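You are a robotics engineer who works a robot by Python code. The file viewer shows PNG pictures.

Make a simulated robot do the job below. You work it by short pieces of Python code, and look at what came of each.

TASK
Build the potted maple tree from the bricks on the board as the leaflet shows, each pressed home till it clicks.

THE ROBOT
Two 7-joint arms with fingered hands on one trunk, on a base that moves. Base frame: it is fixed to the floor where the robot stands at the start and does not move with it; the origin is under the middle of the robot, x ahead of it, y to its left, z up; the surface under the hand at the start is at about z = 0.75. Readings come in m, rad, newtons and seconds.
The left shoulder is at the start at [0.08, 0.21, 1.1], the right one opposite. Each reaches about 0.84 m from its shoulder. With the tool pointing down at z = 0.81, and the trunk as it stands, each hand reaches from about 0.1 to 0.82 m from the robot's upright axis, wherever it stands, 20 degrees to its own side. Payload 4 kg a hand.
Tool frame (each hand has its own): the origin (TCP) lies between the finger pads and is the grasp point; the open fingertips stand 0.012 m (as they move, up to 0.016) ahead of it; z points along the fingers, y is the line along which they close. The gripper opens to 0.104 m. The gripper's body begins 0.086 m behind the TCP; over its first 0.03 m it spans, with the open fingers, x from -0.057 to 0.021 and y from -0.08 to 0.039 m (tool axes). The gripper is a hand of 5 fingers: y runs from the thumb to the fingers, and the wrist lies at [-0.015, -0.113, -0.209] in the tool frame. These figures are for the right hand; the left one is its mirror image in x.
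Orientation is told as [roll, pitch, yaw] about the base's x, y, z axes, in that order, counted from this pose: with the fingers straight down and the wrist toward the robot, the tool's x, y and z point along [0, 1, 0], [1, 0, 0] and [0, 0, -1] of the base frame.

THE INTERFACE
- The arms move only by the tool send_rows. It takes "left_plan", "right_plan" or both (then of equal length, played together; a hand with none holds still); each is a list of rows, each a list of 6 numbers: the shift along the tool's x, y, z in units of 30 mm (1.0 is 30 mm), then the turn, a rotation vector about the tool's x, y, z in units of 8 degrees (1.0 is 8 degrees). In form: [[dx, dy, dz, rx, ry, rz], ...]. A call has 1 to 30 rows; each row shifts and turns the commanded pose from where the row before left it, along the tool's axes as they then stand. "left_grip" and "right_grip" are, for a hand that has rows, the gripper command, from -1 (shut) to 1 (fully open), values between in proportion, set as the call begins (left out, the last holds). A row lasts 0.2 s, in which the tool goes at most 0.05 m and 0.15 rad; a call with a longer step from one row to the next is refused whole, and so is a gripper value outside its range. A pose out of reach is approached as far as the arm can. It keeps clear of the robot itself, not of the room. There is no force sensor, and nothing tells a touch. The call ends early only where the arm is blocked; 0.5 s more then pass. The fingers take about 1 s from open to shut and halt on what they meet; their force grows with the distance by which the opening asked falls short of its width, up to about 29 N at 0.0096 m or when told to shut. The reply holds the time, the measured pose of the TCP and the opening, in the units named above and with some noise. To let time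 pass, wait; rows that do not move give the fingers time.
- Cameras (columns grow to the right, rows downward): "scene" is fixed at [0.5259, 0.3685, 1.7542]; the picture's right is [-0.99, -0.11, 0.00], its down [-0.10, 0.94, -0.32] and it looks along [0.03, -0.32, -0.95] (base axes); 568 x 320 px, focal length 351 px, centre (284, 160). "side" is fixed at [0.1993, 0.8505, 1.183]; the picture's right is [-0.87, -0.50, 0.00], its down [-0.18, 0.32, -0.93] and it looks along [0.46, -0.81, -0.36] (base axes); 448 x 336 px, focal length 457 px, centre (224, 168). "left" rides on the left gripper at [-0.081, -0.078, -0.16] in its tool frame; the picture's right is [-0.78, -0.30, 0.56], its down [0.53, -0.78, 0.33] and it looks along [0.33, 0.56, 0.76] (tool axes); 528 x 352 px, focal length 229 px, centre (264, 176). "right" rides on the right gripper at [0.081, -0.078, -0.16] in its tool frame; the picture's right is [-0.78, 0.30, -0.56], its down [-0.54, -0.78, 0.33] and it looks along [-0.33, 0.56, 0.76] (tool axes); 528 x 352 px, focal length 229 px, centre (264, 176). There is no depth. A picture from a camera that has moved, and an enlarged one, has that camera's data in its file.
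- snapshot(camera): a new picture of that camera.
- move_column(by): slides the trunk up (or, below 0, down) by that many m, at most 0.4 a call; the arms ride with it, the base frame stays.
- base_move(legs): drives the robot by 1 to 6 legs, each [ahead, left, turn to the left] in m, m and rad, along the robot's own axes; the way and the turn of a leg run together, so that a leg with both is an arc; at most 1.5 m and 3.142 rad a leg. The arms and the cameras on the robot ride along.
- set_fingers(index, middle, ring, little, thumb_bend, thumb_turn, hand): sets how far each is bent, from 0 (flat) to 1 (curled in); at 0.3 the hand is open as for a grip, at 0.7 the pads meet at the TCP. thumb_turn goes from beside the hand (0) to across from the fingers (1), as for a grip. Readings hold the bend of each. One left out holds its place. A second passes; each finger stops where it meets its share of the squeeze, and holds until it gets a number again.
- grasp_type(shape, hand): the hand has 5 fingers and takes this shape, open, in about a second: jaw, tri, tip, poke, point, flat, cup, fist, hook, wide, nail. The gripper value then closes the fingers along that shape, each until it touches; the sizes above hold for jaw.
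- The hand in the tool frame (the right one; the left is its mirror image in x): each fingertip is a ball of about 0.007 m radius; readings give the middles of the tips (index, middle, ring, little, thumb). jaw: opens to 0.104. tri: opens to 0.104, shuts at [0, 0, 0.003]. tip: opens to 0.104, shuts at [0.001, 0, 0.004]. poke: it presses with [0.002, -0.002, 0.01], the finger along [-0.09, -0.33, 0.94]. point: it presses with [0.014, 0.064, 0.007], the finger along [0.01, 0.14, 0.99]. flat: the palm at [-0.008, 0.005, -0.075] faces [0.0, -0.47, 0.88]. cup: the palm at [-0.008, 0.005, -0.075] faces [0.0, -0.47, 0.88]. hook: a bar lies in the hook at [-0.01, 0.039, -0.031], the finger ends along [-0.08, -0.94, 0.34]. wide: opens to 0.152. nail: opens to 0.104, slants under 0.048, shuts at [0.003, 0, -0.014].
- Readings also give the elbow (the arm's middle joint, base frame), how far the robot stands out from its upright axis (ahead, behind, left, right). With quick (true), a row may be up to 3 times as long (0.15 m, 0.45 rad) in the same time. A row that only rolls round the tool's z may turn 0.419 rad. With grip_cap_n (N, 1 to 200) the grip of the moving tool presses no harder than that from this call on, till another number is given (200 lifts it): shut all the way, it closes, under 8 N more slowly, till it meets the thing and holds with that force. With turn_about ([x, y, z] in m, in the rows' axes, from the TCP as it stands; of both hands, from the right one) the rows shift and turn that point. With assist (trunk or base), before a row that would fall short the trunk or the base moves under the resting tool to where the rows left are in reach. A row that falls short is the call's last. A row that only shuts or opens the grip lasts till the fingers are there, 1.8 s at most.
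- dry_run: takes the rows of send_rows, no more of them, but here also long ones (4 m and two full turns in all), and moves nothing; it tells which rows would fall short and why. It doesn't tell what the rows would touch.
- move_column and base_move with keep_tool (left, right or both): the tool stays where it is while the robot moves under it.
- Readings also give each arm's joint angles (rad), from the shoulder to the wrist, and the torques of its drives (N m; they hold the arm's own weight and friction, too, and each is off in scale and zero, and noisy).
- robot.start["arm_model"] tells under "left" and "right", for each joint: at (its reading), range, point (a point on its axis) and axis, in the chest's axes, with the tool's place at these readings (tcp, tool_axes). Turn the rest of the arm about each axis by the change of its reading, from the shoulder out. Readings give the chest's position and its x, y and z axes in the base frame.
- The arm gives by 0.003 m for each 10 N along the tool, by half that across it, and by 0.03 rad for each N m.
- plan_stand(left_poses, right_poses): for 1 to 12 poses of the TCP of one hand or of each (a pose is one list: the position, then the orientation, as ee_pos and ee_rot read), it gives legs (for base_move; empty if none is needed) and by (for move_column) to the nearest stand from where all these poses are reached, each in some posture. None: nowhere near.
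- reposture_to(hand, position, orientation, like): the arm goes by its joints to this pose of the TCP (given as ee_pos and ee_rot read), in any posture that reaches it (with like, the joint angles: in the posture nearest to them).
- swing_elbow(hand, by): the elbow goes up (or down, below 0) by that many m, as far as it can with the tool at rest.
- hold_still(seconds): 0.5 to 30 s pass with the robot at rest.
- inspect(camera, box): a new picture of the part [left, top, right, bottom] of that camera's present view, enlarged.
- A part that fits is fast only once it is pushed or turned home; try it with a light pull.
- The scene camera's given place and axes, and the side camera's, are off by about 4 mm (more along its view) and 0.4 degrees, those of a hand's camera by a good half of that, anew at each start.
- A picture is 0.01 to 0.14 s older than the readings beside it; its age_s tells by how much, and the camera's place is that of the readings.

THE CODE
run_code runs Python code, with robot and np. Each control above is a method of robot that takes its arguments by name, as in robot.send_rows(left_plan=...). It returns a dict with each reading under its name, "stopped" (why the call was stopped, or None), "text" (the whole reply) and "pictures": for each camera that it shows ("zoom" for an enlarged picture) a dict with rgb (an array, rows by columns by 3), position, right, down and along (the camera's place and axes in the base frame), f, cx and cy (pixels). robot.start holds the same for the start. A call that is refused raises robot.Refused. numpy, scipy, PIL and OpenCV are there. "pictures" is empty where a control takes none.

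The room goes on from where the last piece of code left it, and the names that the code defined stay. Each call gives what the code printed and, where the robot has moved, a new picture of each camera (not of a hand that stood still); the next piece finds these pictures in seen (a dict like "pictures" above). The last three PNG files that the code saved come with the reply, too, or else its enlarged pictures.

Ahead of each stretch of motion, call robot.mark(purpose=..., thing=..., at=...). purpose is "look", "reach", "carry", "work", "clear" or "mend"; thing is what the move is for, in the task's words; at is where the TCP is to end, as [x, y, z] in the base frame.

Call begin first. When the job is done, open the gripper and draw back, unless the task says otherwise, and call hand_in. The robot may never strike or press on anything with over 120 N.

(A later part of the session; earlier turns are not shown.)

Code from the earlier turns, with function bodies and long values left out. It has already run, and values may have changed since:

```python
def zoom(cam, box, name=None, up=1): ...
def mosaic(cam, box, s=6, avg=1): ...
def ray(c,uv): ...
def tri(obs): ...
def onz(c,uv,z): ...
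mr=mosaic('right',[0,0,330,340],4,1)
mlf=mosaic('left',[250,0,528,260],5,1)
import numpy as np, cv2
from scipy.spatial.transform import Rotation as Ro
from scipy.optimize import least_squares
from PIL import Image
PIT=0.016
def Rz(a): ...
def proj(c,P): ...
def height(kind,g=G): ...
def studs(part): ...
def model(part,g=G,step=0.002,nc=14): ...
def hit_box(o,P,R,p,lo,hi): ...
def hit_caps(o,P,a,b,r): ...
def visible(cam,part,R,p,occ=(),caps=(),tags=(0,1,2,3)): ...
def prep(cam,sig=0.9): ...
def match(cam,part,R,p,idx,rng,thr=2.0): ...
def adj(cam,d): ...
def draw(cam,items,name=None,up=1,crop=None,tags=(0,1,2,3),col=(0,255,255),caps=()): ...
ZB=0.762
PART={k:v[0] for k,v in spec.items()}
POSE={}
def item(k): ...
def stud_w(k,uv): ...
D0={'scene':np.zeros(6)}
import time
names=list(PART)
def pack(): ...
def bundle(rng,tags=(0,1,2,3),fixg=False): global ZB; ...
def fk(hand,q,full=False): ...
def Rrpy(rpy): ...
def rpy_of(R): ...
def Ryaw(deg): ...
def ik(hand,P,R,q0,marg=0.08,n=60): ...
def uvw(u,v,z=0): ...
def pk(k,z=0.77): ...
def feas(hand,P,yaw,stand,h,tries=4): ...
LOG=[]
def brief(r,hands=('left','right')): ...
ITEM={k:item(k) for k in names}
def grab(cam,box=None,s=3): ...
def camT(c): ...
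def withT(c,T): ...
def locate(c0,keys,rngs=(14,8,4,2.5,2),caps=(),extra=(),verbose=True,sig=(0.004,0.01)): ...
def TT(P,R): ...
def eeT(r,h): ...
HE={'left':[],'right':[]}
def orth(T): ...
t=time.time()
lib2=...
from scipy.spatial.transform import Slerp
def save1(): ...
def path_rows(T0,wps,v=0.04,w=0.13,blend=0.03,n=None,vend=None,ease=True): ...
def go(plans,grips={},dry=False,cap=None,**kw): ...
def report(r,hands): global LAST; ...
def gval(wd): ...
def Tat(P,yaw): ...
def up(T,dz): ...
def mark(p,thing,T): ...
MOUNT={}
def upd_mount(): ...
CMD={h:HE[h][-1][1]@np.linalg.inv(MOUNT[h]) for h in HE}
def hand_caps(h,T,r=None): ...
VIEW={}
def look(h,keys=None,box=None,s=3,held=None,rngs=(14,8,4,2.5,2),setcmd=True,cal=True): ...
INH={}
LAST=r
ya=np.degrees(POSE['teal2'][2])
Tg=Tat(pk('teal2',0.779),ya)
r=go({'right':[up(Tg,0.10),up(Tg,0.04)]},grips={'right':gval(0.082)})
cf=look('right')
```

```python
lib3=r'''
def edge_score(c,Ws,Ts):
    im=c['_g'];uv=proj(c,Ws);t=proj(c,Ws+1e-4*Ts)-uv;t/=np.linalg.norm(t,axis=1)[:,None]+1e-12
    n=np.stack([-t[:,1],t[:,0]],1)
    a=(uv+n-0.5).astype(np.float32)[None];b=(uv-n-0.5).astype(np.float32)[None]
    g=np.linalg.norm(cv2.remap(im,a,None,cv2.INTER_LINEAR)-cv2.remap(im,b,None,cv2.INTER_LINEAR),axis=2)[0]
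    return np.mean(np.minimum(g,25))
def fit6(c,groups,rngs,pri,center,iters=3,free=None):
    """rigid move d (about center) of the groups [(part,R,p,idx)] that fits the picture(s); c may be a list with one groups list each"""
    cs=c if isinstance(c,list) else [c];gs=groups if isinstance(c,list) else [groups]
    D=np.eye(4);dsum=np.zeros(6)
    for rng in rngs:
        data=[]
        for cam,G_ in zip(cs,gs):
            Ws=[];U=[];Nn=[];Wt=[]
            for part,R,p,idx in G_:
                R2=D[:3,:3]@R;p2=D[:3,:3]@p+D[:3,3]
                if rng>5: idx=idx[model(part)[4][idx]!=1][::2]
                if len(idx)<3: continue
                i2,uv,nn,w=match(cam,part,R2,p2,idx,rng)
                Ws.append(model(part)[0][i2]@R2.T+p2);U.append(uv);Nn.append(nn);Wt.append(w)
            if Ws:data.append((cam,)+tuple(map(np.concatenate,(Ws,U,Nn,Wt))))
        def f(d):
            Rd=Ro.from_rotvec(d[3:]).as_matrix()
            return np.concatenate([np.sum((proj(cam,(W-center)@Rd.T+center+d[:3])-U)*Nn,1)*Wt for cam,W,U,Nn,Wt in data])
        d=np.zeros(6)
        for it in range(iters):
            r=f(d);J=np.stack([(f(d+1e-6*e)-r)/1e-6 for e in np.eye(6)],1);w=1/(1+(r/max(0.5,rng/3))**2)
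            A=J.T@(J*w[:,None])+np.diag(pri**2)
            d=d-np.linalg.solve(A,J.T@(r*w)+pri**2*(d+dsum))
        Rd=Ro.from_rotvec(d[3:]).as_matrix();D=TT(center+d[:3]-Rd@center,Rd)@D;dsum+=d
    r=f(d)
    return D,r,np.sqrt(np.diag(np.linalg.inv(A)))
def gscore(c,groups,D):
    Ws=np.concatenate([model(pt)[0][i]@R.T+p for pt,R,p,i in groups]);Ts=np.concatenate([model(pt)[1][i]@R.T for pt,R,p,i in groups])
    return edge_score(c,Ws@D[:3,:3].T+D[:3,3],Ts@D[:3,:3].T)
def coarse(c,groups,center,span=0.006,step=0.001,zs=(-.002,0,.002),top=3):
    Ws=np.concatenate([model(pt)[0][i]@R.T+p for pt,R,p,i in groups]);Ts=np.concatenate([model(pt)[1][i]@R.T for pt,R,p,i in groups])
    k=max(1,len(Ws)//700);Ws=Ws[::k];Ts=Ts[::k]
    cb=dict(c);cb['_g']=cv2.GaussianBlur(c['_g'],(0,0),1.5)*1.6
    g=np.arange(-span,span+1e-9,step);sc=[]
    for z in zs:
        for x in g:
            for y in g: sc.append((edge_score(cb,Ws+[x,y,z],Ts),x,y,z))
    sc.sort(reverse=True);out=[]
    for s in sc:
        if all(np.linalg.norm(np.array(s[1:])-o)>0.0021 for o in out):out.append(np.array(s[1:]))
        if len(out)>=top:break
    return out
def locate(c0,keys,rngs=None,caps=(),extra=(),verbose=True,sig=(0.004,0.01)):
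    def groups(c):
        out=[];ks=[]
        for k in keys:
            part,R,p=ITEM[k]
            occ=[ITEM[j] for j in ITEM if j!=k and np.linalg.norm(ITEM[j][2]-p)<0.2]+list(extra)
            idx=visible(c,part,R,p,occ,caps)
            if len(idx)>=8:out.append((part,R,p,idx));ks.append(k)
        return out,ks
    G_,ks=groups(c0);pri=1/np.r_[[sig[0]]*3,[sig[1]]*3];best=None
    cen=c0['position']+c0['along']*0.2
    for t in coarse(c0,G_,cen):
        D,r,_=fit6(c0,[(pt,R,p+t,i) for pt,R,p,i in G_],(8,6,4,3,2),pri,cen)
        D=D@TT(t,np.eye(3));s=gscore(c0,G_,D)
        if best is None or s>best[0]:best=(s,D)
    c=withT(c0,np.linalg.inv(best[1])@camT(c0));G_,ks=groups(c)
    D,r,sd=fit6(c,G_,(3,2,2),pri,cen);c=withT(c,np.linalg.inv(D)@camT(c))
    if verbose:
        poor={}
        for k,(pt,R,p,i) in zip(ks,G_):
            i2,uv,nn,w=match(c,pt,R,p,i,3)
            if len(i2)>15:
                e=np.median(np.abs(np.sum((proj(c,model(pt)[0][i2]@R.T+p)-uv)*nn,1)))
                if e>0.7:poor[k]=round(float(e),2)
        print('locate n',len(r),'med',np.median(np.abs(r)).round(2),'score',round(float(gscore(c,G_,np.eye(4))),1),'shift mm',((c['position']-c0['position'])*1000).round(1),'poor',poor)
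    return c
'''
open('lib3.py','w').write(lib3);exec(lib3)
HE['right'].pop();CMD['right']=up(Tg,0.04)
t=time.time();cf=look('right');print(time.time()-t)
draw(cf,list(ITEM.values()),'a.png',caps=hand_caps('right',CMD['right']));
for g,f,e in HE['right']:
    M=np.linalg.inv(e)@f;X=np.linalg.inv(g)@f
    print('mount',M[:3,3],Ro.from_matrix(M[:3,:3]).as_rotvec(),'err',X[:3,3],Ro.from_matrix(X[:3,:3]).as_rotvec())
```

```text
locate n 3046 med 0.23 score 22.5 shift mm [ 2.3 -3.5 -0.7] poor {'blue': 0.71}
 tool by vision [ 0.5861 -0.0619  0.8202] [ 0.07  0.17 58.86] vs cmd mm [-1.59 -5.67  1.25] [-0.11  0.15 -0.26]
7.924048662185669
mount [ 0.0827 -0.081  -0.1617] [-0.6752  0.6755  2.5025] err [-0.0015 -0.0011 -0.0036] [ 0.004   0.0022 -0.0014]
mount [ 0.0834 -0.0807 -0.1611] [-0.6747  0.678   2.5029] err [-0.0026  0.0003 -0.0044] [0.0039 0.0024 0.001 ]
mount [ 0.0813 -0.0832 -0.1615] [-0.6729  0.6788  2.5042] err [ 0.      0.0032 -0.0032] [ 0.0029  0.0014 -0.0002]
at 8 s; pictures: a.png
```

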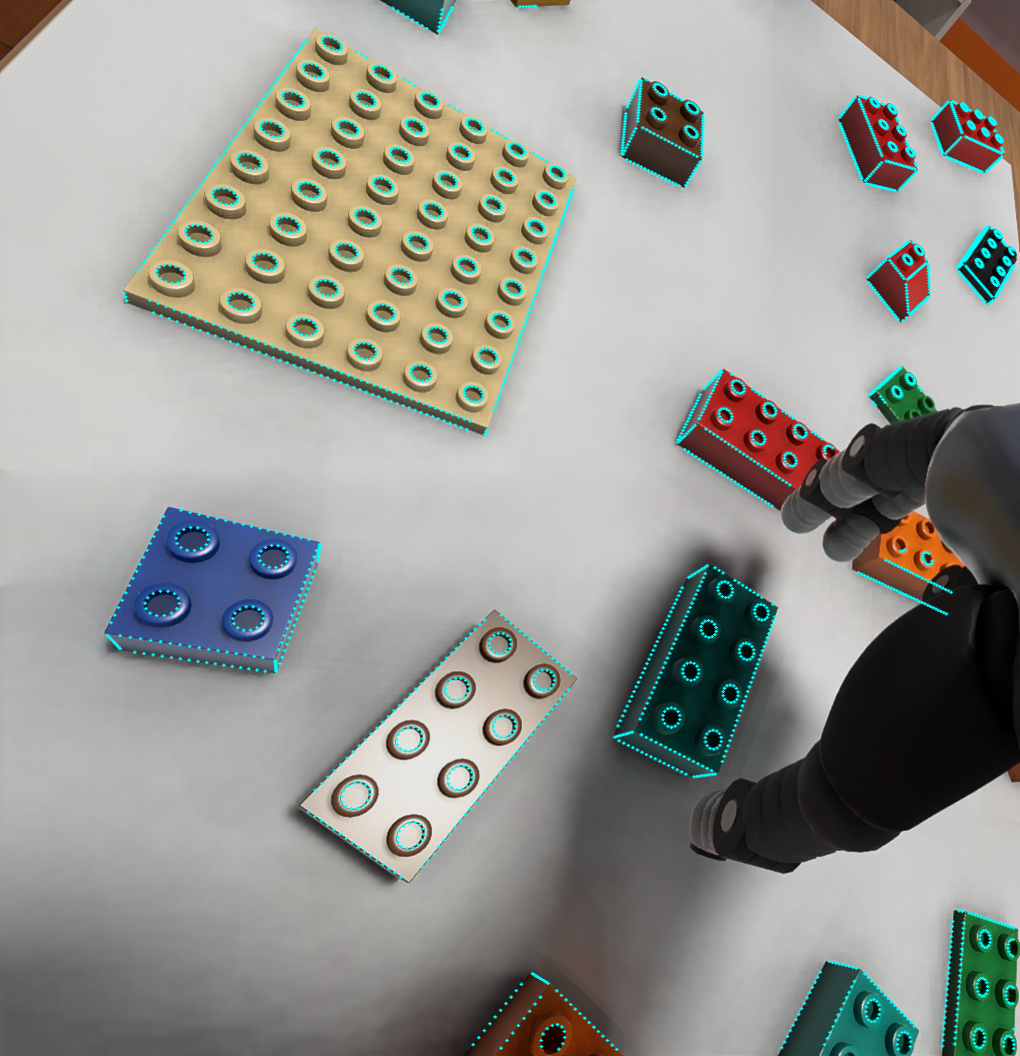

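```python
MG0={'right':TT([0.081,-0.078,-0.16],Ro.from_rotvec([-0.6735,0.6712,2.5053]).as_matrix()),'left':TT([-0.081,-0.078,-0.16],Ro.from_rotvec([-0.6755,-0.6715,-2.506]).as_matrix())}
def dT(d): return TT(d[:3],Ro.from_rotvec(d[3:6]).as_matrix())
def lg(T): return np.r_[T[:3,3],Ro.from_matrix(T[:3,:3]).as_rotvec()]
WMAP=np.eye(4)
def upd_mount(verbose=False):
    global WMAP
    C=TT([0.6,0.1,0.76],np.eye(3));Ci=np.linalg.inv(C)
    def un(x):
        W=C@dT(np.r_[x[:3],0,0,x[3]])@Ci
        return W,{h:(MG0[h]@dT(x[4+12*i:10+12*i]),MG0[h]@dT(x[10+12*i:16+12*i])) for i,h in enumerate(('left','right'))}
    s=np.r_[[0.001]*3,[0.002]*3]
    def res(x):
        W,Ms=un(x);o=[x[:4]/[0.003,0.003,0.003,0.004]]
        for i,h in enumerate(('left','right')):
            M,Mg=Ms[h];Mi=np.linalg.inv(M)
            o+=[x[4+12*i:10+12*i]/np.r_[[0.0022]*3,[0.005]*3],x[10+12*i:16+12*i]/np.r_[[0.0003]*3,[0.002]*3]]
            for g,f,e in HE[h]:
                Ti=np.linalg.inv(W@f@Mi)
                o+=[lg(Ti@e)/s,lg(Ti@g@np.linalg.inv(Mg))/s]
        return np.concatenate(o)
    so=least_squares(res,np.zeros(28),x_scale=0.001,loss='soft_l1',f_scale=2)
    WMAP,Ms=un(so.x)
    for h in Ms:
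        new=Ms[h][0]
        if h in MOUNT:
            CMD[h]=CMD[h]@MOUNT[h]@np.linalg.inv(new)
            if h in INH: INH[h]=new@np.linalg.inv(MOUNT[h])@INH[h]
        MOUNT[h]=new
    if verbose:print('map->base',so.x[:4],{h:MOUNT[h][:3,3] for h in MOUNT},'rms',np.sqrt(np.mean(so.fun**2)))
upd_mount(True);print(CMD['right'][:3,3])
Tg=Tat(pk('teal2',ZB+0.0135+0.004),ya)
r=go({'right':[up(Tg,0.02),Tg]},v=0.02,blend=0.008)
print(r['right_fingertips'])
r=robot.send_rows(right_plan=[[0]*6],right_grip=-1);LOG.append(r);report(r,['right']);print(r['right_fingertips'],r['right_bend'])
def itemT(k): return TT(ITEM[k][2],ITEM[k][1])
def fit_part(cs,k,T0,capsl,rngs=(8,6,4,3,2,2),sig=(0.003,0.05),search=True,span=0.004,verbose=True):
    if not isinstance(cs,list):cs=[cs];capsl=[capsl]
    part=PART[k];occ=[ITEM[j] for j in ITEM if j!=k and np.linalg.norm(ITEM[j][2]-T0[:3,3])<0.2]
    def groups(T):return [[(part,T[:3,:3],T[:3,3],visible(c,part,T[:3,:3],T[:3,3],occ,cp))] for c,cp in zip(cs,capsl)]
    pri=1/np.r_[[sig[0]]*3,[sig[1]]*3];G0=groups(T0);cen=T0[:3,3]+[0,0,height(part[2])];best=None
    for t in ([np.zeros(3)]+(coarse(cs[0],G0[0],cen,span=span) if search else [])):
        D,r,_=fit6(cs,[[(pt,R,p+t,i) for pt,R,p,i in g] for g in G0],rngs,pri,cen)
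        D=D@TT(t,np.eye(3));s=np.mean([gscore(c,g,D) for c,g in zip(cs,G0)])
        if best is None or s>best[0]:best=(s,D)
    T=best[1]@T0
    D,r,sd=fit6(cs,groups(T),(3,2,2),pri,cen);T=D@T
    if verbose:print(' part',k,'n',len(r),'med',np.median(np.abs(r)).round(2),'score',round(float(best[0]),1),'vs guess mm',((T[:3,3]-T0[:3,3])*1000).round(2),'deg',np.degrees(Ro.from_matrix(T[:3,:3]@T0[:3,:3].T).as_rotvec()).round(2),'sd/px',(sd[:3]*1000).round(2))
    return T
cf=look('right',keys=[k for k in ITEM if k!='teal2'])
caps=hand_caps('right',CMD['right'])
Tb=fit_part(cf,'teal2',itemT('teal2'),caps)
INH['right']=np.linalg.inv(CMD['right'])@Tb;print(INH['right'])
draw(cf,[(PART['teal2'],Tb[:3,:3],Tb[:3,3])],'a.png',caps=caps,crop=[550,450,1020,950],up=2);
```

```text
map->base [-0.0023  0.0006  0.0006 -0.0004] {'left': array([-0.0821, -0.0771, -0.1587]), 'right': array([ 0.0836, -0.0831, -0.1622])} rms 0.5561187856329836
[ 0.5878 -0.0602  0.8195]
right t 9.4 stopped None pos [ 0.5862 -0.0548  0.7742] err mm [-1.5  1.4  0.4] rot err [-0.1 -0.2  0.3] w 0.0819 chest z 1.1994 elbow [0.2703, -0.0385, 0.9208]
[[0.0081, 0.0478, 0.0037], [-0.0095, 0.0482, 0.0044], [-0.0246, -0.0073, -0.0547], [-0.0358, -0.0076, -0.0622], [-0.0004, -0.0495, 0.0026]]
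right t 10.9 stopped None pos [ 0.5871 -0.0532  0.7764] err mm [-0.6  3.   2.6] rot err [ 0.1 -0.4  0.2] w 0.0551 chest z 1.1994 elbow [0.2703, -0.0385, 0.9208]
[[0.0093, 0.0343, 0.004], [-0.0096, 0.0336, 0.0036], [-0.0246, -0.0073, -0.0547], [-0.0358, -0.0076, -0.0622], [-0.0001, -0.038, 0.0035]] [0.49, 0.49, 0.95, 0.96, 0.48, 1.0]
locate n 1999 med 0.23 score 22.5 shift mm [ 2.4 -3.5  0.2] poor {'blue': 0.72}
 tool by vision [ 0.5881 -0.0549  0.7761] [-0.38 -0.28 59.41] vs cmd mm [0.42 1.35 2.31] [ 0.04 -0.47  0.29]
 part teal2 n 144 med 0.1 score 19.8 vs guess mm [-0.13  0.24  0.27] deg [-0.02  0.17  0.04] sd/px [0.25 0.1  0.38]
[[-0.0044  1.     -0.009   0.    ]
 [ 1.      0.0044  0.0067 -0.0013]
 [ 0.0067 -0.0089 -0.9999  0.0195]
 [ 0.      0.      0.      1.    ]]
at 11 s; pictures: scene, right, side, a.png
```

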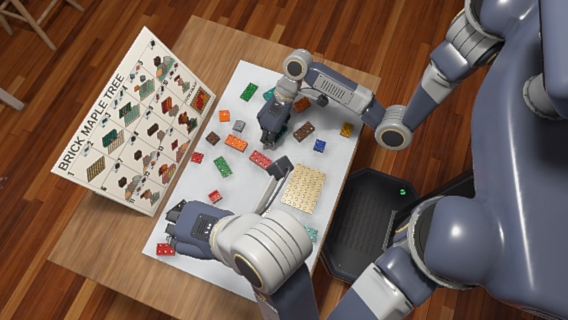

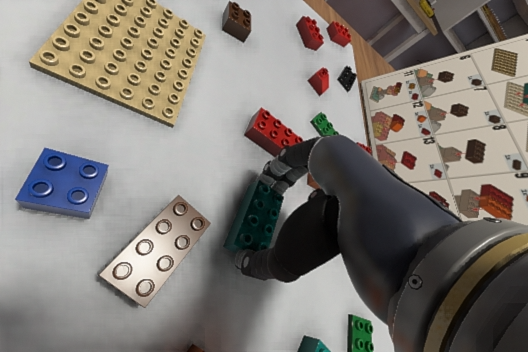

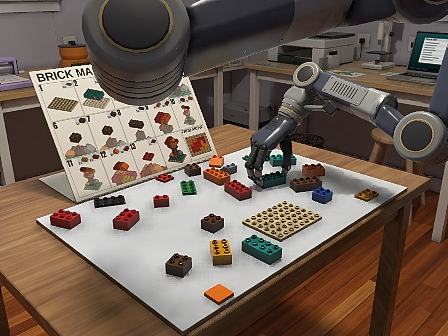

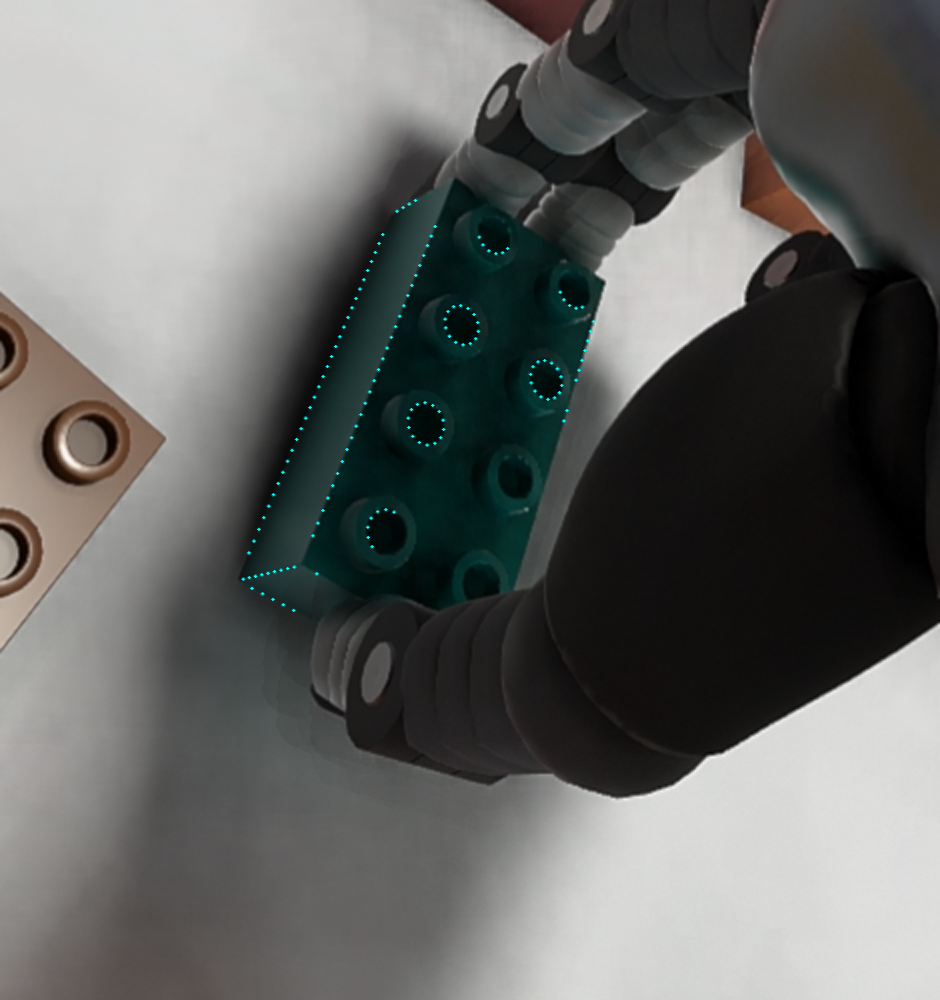

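```python
def slot(u,v,lvl,ang):
    """pose of a part: centre (u,v) in studs, lvl = height in plates above the base plate's bottom, ang = its x axis from the u axis"""
    _,Rb,pb=ITEM['base'];Rb=Rb@Rz(np.pi)
    return TT(pb+Rb@[(u-4)*PIT,(v-3)*PIT,lvl*0.0064],Rb@Rz(np.radians(ang)))
def tool_for(h,Tpart): return Tpart@np.linalg.inv(INH[h])
def atz(T,z):
    T=T.copy();T[2,3]=z;return T
def hover_look(h,k,goal,s=3,name='a.png',keys=None):
    cf=look(h,held=k,s=s,keys=keys)
    caps=hand_caps(h,CMD[h])
    Tb=fit_part(cf,k,CMD[h]@INH[h],caps)
    INH[h]=np.linalg.inv(CMD[h])@Tb
    e=np.linalg.inv(goal)@Tb
    print(' part in goal frame mm',(e[:3,3]*1000).round(2),'deg',np.degrees(Ro.from_matrix(e[:3,:3]).as_rotvec()).round(2))
    c=proj(cf,Tb[:3,3]);m=90*s
    draw(cf,[(PART[k],Tb[:3,:3],Tb[:3,3])]+[ITEM[j] for j in ITEM if j!=k],name,caps=caps,crop=[c[0]-m,c[1]-m,c[0]+m,c[1]+m],up=6/s)
    return Tb
del ITEM['teal2']
goal=slot(3,4,1,180);Tt=tool_for('right',goal);print(Tt[:3,3],np.degrees(rpy_of(Tt[:3,:3])))
mark('carry','teal 2x4 brick',Tt)
r=go({'right':[up(CMD['right'],0.05),up(Tt,0.045),up(Tt,0.011)]},v=0.03,blend=0.02)
Tb=hover_look('right','teal2',goal)
z=zoom('side',[245,170,320,226],'b.png',2)
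```

```text
[0.5121 0.1149 0.7822] [-0.5134 -0.3835 73.8965]
right t 13.6 stopped None pos [0.5116 0.1149 0.7912] err mm [-0.5  0.  -2. ] rot err [0.1 0.1 0. ] w 0.0055 chest z 1.1995 elbow [0.2062, -0.0422, 0.909]
locate n 1490 med 0.27 score 23.8 shift mm [ 1.3 -3.1 -1. ] poor {}
 tool by vision [0.5134 0.1137 0.7913] [-0.31 -0.33 73.89] vs cmd mm [ 1.32 -1.21 -1.92] [ 0.01  0.21 -0.01]
 part teal2 n 54 med 0.46 score 9.3 vs guess mm [0.25 2.23 0.62] deg [-0.99 -2.18 -0.13] sd/px [0.62 0.3  1.27]
 part in goal frame mm [ 1.4  -1.15  9.7 ] deg [-2.17  0.38 -0.14]
at 14 s; pictures: scene, right, side, a.png, b.png
```

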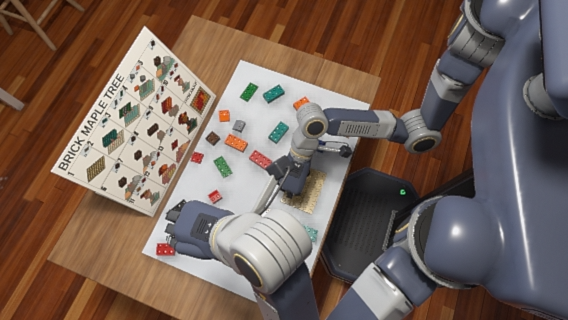

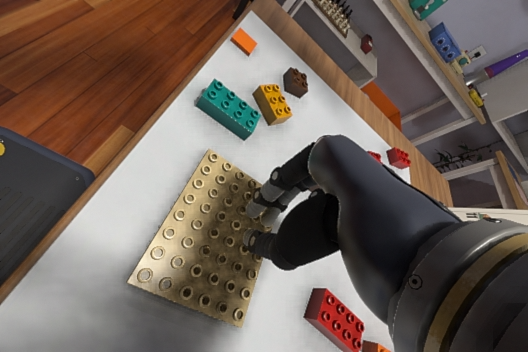

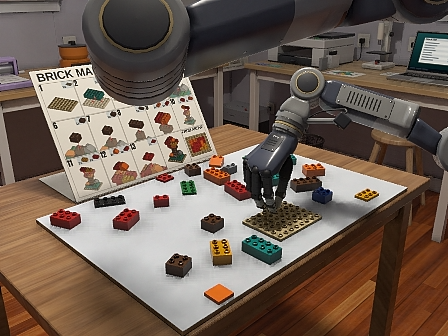

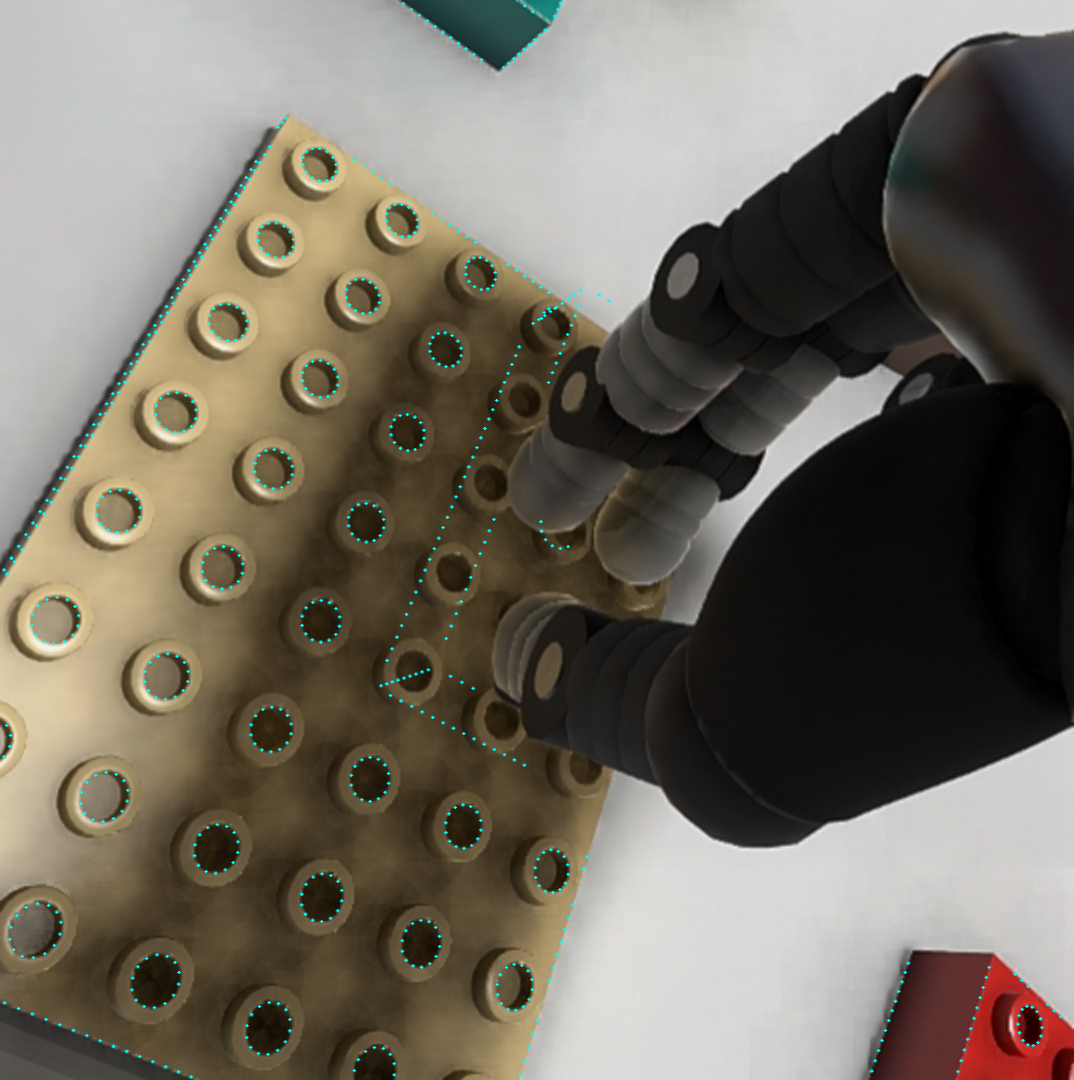

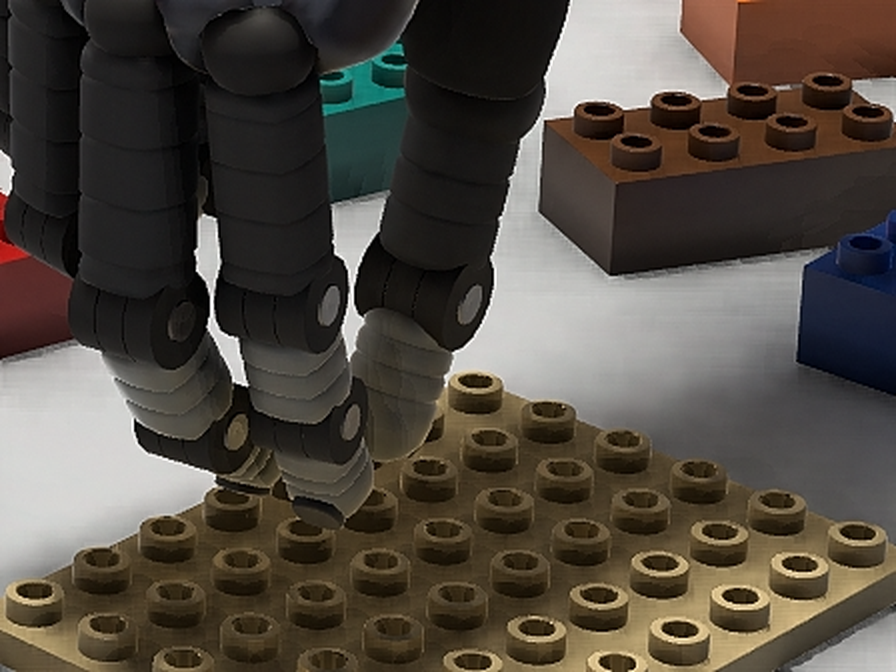

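```python
print(r['right_fingertips'],r['right_bend'])
ITEM['teal2']=item('teal2')
def fixed(cam,P,half=30,s=6):
    c0=robot.snapshot(camera=cam)['pictures'][cam];u=proj(adj(c0,D0[cam]),P)
    return adj(grab(cam,[u[0]-half*1.2,u[1]-half*.9,u[0]+half*1.2,u[1]+half*.9],s),D0[cam])
def draw_tips(c,h,T,tips,name,up=2,crop=None,rad=0.007):
    im=c['rgb'];o=np.zeros(2)
    if crop is not None:
        x0,y0,x1,y1=[int(max(0,v)) for v in crop];im=im[y0:y1,x0:x1];o=np.array([x0,y0])
    im=cv2.resize((255*(im/255.)**0.7).astype(np.uint8),None,fx=up,fy=up,interpolation=cv2.INTER_CUBIC)
    for t in np.array(tips)[[0,1,4]]:
        P=T[:3,:3]@t+T[:3,3];d=P-c['position'];L=np.linalg.norm(d);d/=L
        a=np.cross(d,[0,0,1.]);a/=np.linalg.norm(a);b=np.cross(d,a)
        for th in np.arange(24)*np.pi/12:
            u=(proj(c,P+rad*(a*np.cos(th)+b*np.sin(th)))-o)*up
            cv2.circle(im,(int(u[0]*16),int(u[1]*16)),20,(0,255,255),-1,cv2.LINE_AA,4)
    Image.fromarray(im).save(name)
cs=fixed('side',CMD['right'][:3,3]+[0,0,.01],25)
draw_tips(cs,'right',CMD['right'],r['right_fingertips'],'a.png',3)
draw_tips(VIEW['right'],'right',CMD['right'],r['right_fingertips'],'b.png',3,crop=[650,480,950,820])
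c2=fixed('scene',ITEM['teal2'][2],25)
Tn=fit_part(c2,'teal2',itemT('teal2'),[],sig=(0.003,0.05))
draw(c2,[(PART['teal2'],Tn[:3,:3],Tn[:3,3])],'c.png',up=2);
```

```text
[[0.0082, 0.0032, 0.0037], [-0.0091, 0.0028, 0.0039], [-0.0246, -0.0073, -0.0547], [-0.0348, -0.0078, -0.0613], [-0.0002, -0.0188, 0.003]] [0.71, 0.71, 0.95, 0.96, 0.62, 1.0]
 part teal2 n 279 med 0.06 score 23.2 vs guess mm [-3.04 -4.33 -0.45] deg [-0.01  0.35  0.23] sd/px [0.11 0.61 1.42]
at 14 s; pictures: a.png, b.png, c.png
```

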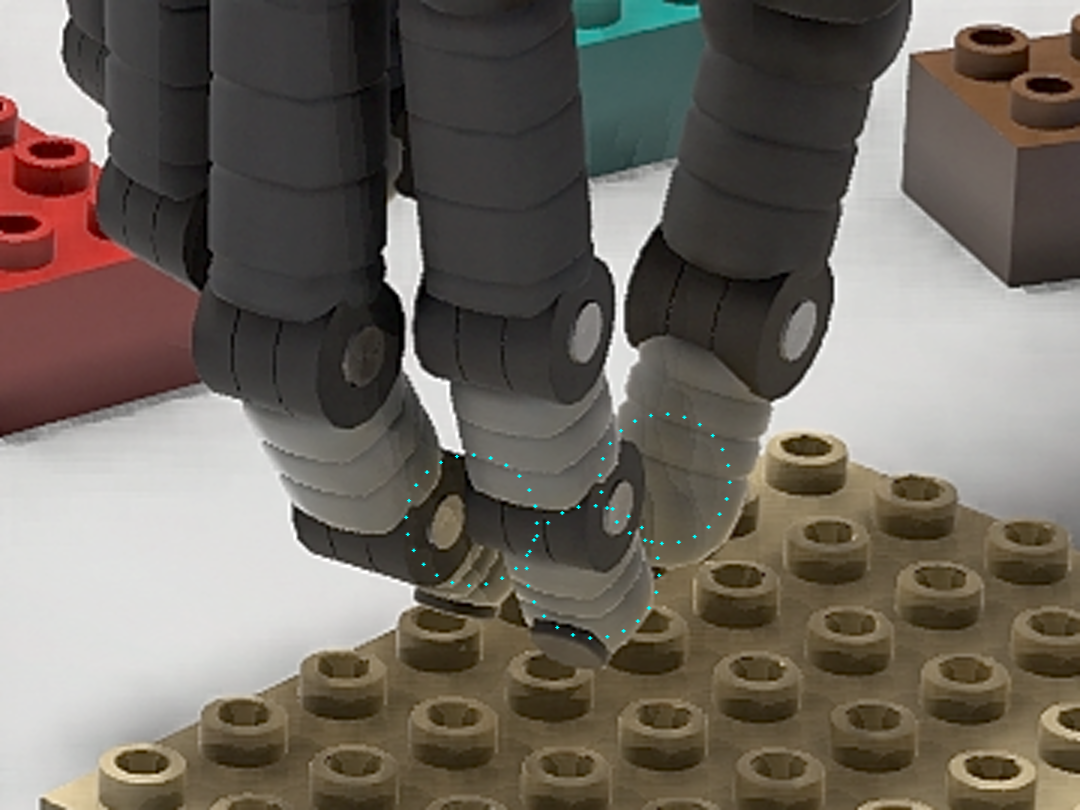

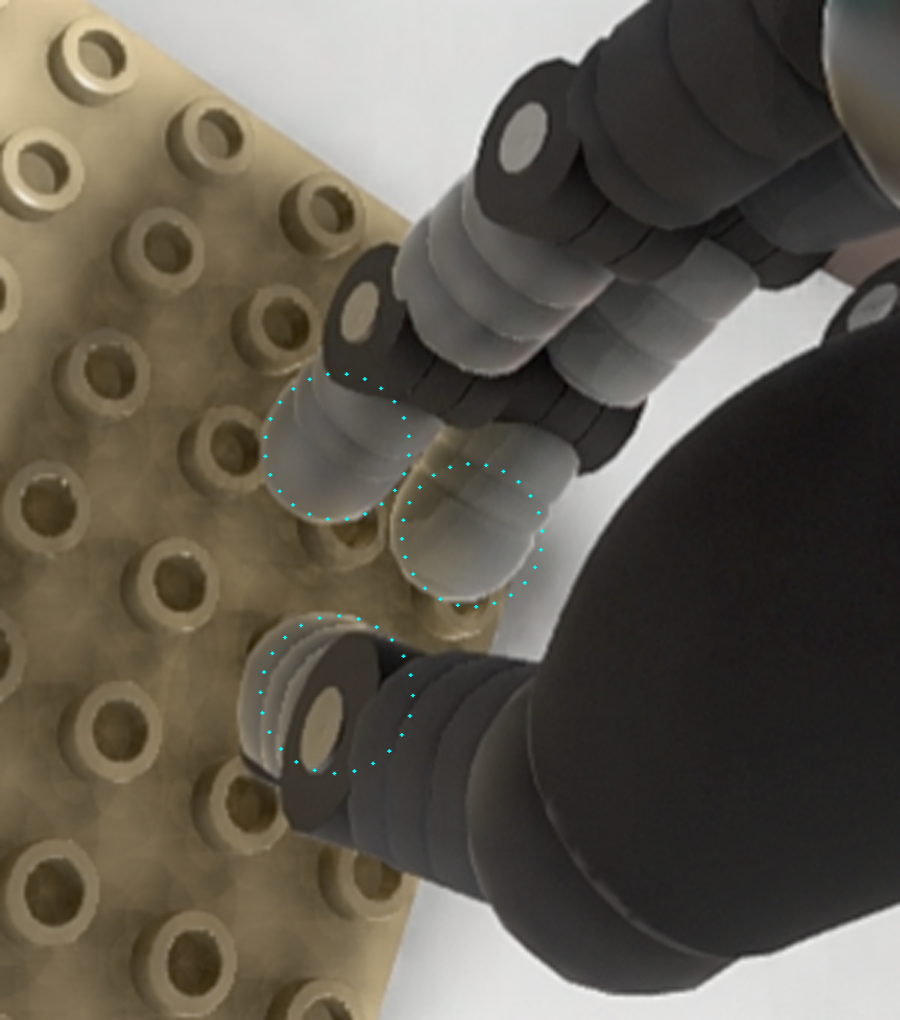

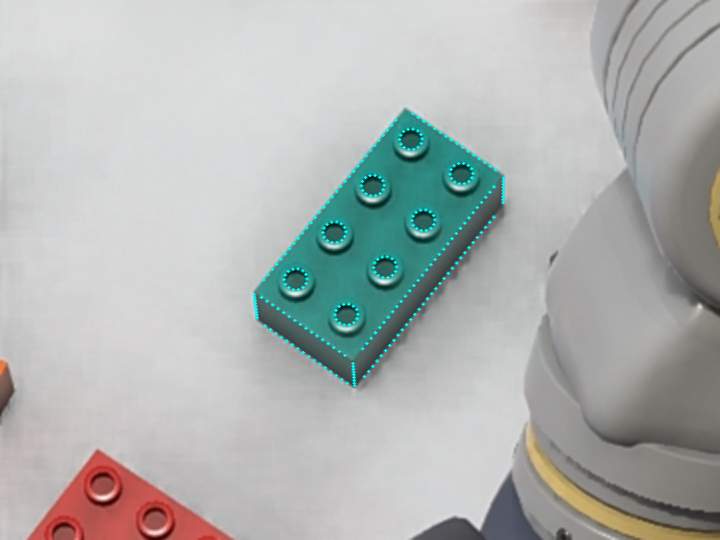

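```python
def fit_flat(cs,k,T0,capsl,span=0.008):
    if not isinstance(cs,list):cs=[cs];capsl=[capsl]
    part=PART[k];occ=[ITEM[j] for j in ITEM if j!=k and np.linalg.norm(ITEM[j][2]-T0[:3,3])<0.2]
    def groups(T):return [[(part,T[:3,:3],T[:3,3],visible(c,part,T[:3,:3],T[:3,3],occ,cp))] for c,cp in zip(cs,capsl)]
    pri=1/np.array([0.01,0.01,1e-7,1e-7,1e-7,0.2]);G0=groups(T0);cen=T0[:3,3];best=None
    for t in [np.zeros(3)]+coarse(cs[0],G0[0],cen,span=span,zs=(0,)):
        D,r,_=fit6(cs,[[(pt,R,p+t,i) for pt,R,p,i in g] for g in G0],(8,6,4,3,2,2),pri,cen)
        D=D@TT(t,np.eye(3));s=np.mean([gscore(c,g,D) for c,g in zip(cs,G0)])
        if best is None or s>best[0]:best=(s,D)
    T=best[1]@T0;D,r,sd=fit6(cs,groups(T),(3,2,2),pri,cen);T=D@T
    print(' flat',k,'n',len(r),'med',np.median(np.abs(r)).round(2),'score',round(float(best[0]),1),'moved mm',((T[:3,3]-T0[:3,3])*1000).round(2),'deg',np.degrees(Ro.from_matrix(T[:3,:3]@T0[:3,:3].T).as_rotvec()[2]).round(2))
    return T
def setitem(k,T): ITEM[k]=(PART[k],T[:3,:3].copy(),T[:3,3].copy())
def yaw_of(k): return np.degrees(np.arctan2(ITEM[k][1][1,0],ITEM[k][1][0,0]))
def shut(h,cap,g=-1):
    r=robot.send_rows(**{h+'_plan':[[0]*6],h+'_grip':g,'grip_cap_n':cap});LOG.append(r);report(r,[h]);print(np.array(r[h+'_fingertips'])[[0,1,4]].tolist(),r[h+'_bend']);return r
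setitem('teal2',fit_flat(c2,'teal2',itemT('teal2'),[]))
Tg=Tat(np.r_[ITEM['teal2'][2][:2],ZB+0.0145],yaw_of('teal2'))
mark('mend','teal 2x4 brick',Tg)
r=go({'right':[up(CMD['right'],0.03),up(Tg,0.05),Tg]},grips={'right':gval(0.08)},v=0.03,blend=0.015)
cf=look('right',cal=True)
cs=fixed('side',CMD['right'][:3,3]+[0,0,.0],25)
draw_tips(cs,'right',CMD['right'],r['right_fingertips'],'a.png',3)
draw_tips(cf,'right',CMD['right'],r['right_fingertips'],'b.png',3,crop=[620,450,950,900])
```

```text
flat teal2 n 279 med 0.09 score 23.2 moved mm [-2.97 -4.13 -0.  ] deg 0.29
right t 16.3 stopped None pos [ 0.5806 -0.059   0.7711] err mm [-4.1  1.3  0.3] rot err [0.3 0.  0.2] w 0.0818 chest z 1.1997 elbow [0.2672, -0.0406, 0.9217]
locate n 2200 med 0.24 score 22.5 shift mm [ 0.8 -0.8 -0.5] poor {'blue': 0.71}
 tool by vision [ 0.5823 -0.0608  0.7706] [ 0.23 -0.18 59.56] vs cmd mm [-2.37 -0.41 -0.19] [0.27 0.11 0.15]
at 16 s; pictures: scene, right, side, a.png, b.png
```

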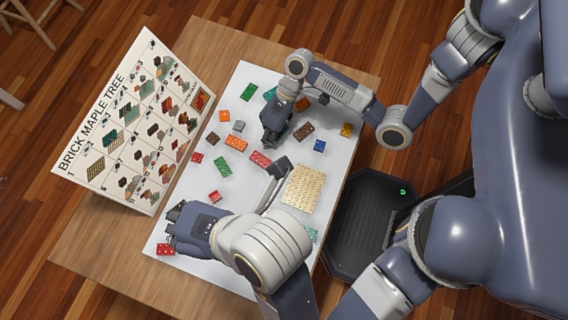

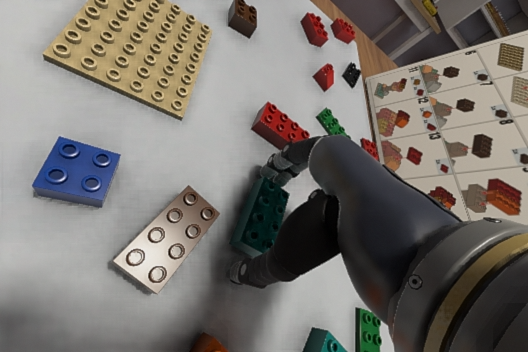

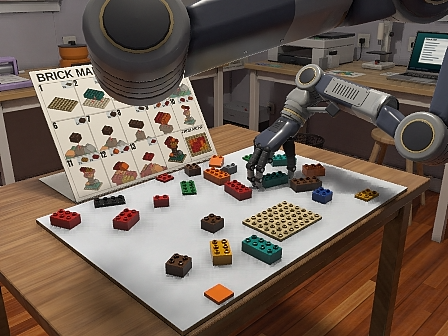

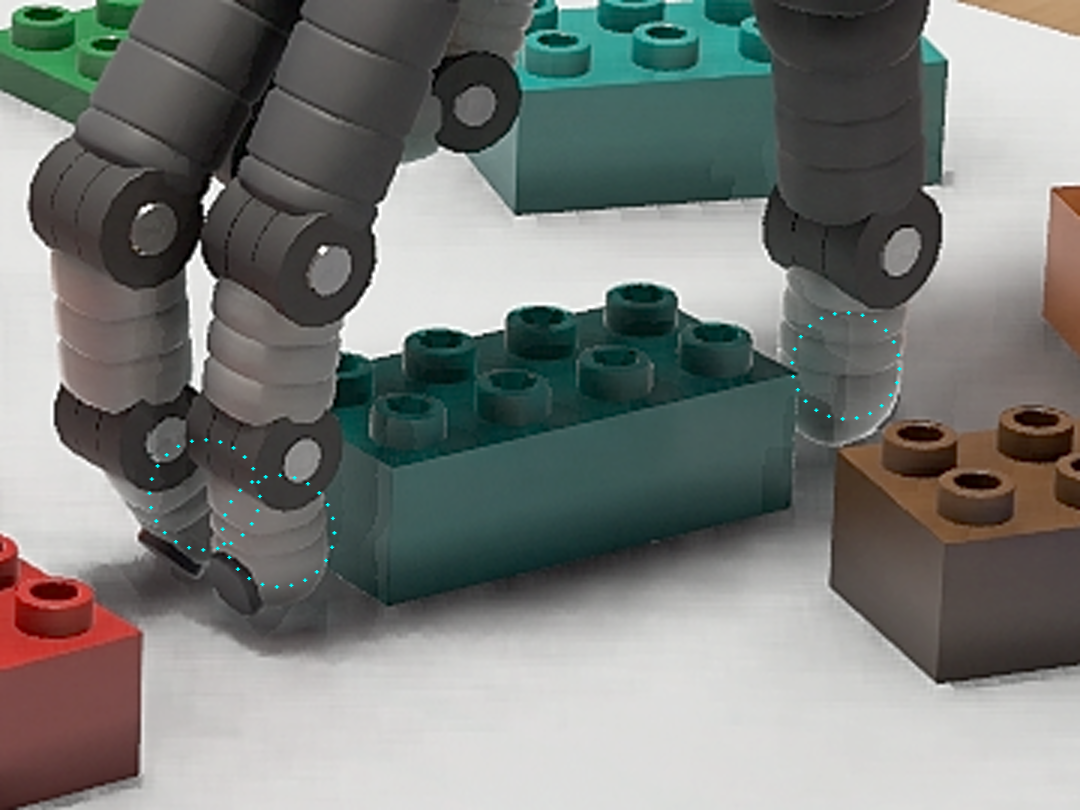

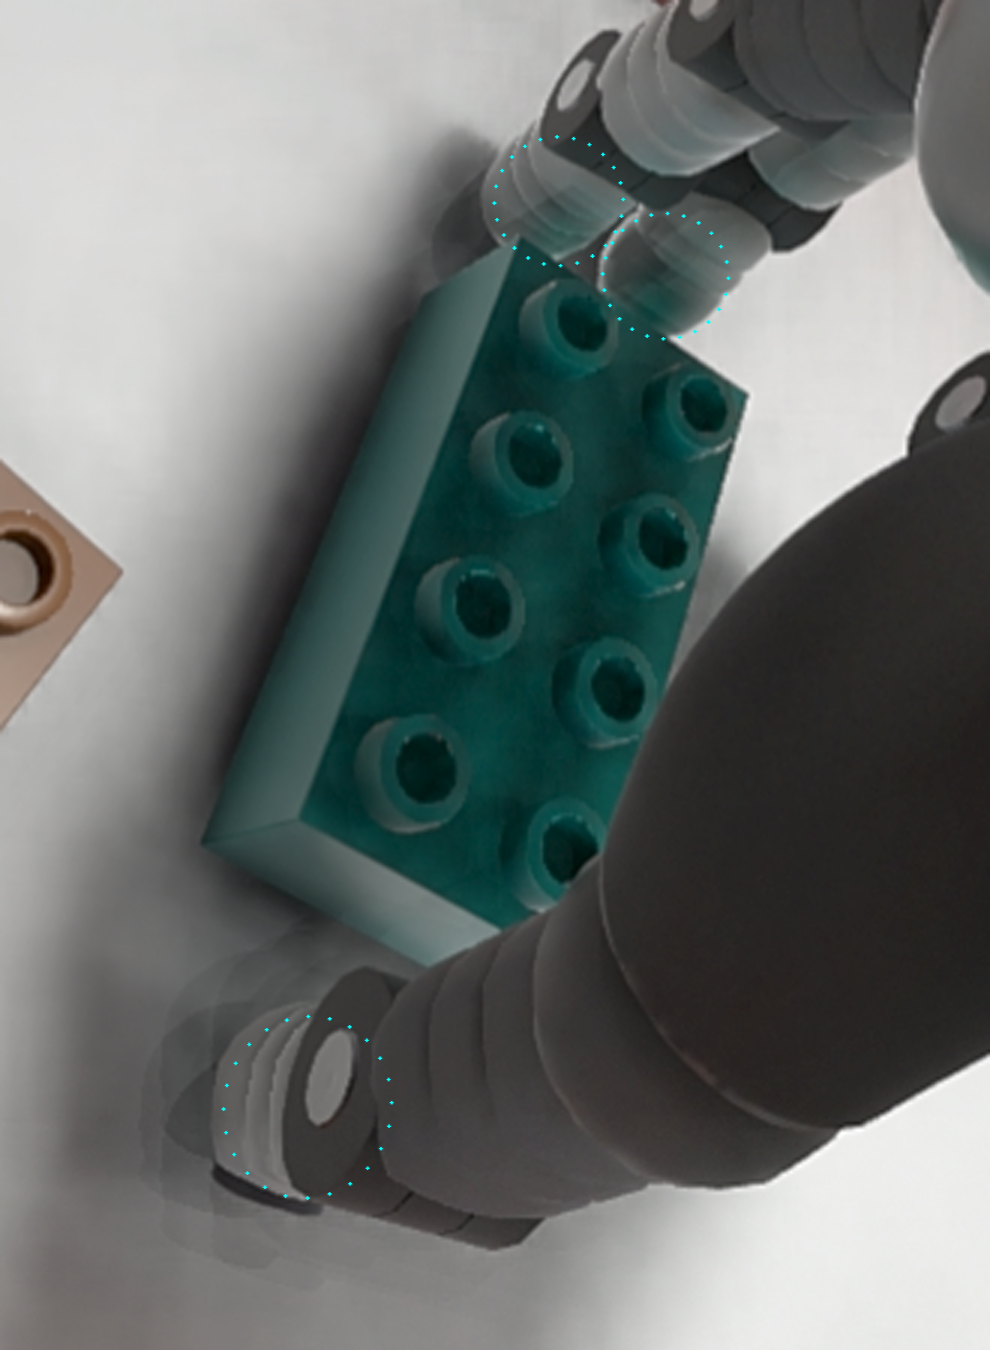

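```python
Tfree=CMD['right'].copy()
r=shut('right',12)
cf=look('right',keys=[k for k in ITEM if k!='teal2'],cal=False)
caps=hand_caps('right',CMD['right'])
Tb=fit_part(cf,'teal2',itemT('teal2'),caps)
INH['right']=np.linalg.inv(CMD['right'])@Tb;print(INH['right'])
cs=fixed('side',CMD['right'][:3,3],25)
draw_tips(cs,'right',CMD['right'],r['right_fingertips'],'a.png',3)
draw_tips(cf,'right',CMD['right'],r['right_fingertips'],'b.png',3,crop=[620,450,950,900])
```

```text
right t 17.8 stopped None pos [ 0.5819 -0.0581  0.7732] err mm [-0.4  2.7  2.6] rot err [ 0.  -0.2  0. ] w 0.058 chest z 1.1997 elbow [0.2674, -0.0426, 0.9202]
[[0.0092, 0.0318, 0.0034], [-0.008, 0.0327, 0.004], [-0.0001, -0.0412, 0.0033]] [0.51, 0.5, 0.95, 0.96, 0.44, 0.99]
locate n 2033 med 0.25 score 22.7 shift mm [-0.4 -1.1 -0.1] poor {'blue': 0.71}
 tool by vision [ 0.5831 -0.0597  0.7716] [ 0.18 -0.3  59.55] vs cmd mm [0.79 1.02 1.  ] [ 0.08 -0.1  -0.  ]
 part teal2 n 144 med 0.11 score 19.7 vs guess mm [-2.36 -3.62  0.35] deg [-0.13  0.22  0.8 ] sd/px [0.25 0.1  0.36]
[[ 0.0114  0.9999  0.001  -0.0015]
 [ 0.9999 -0.0114  0.0091 -0.0041]
 [ 0.0091  0.0009 -1.      0.0149]
 [ 0.      0.      0.      1.    ]]
at 18 s; pictures: scene, right, side, a.png, b.png
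```

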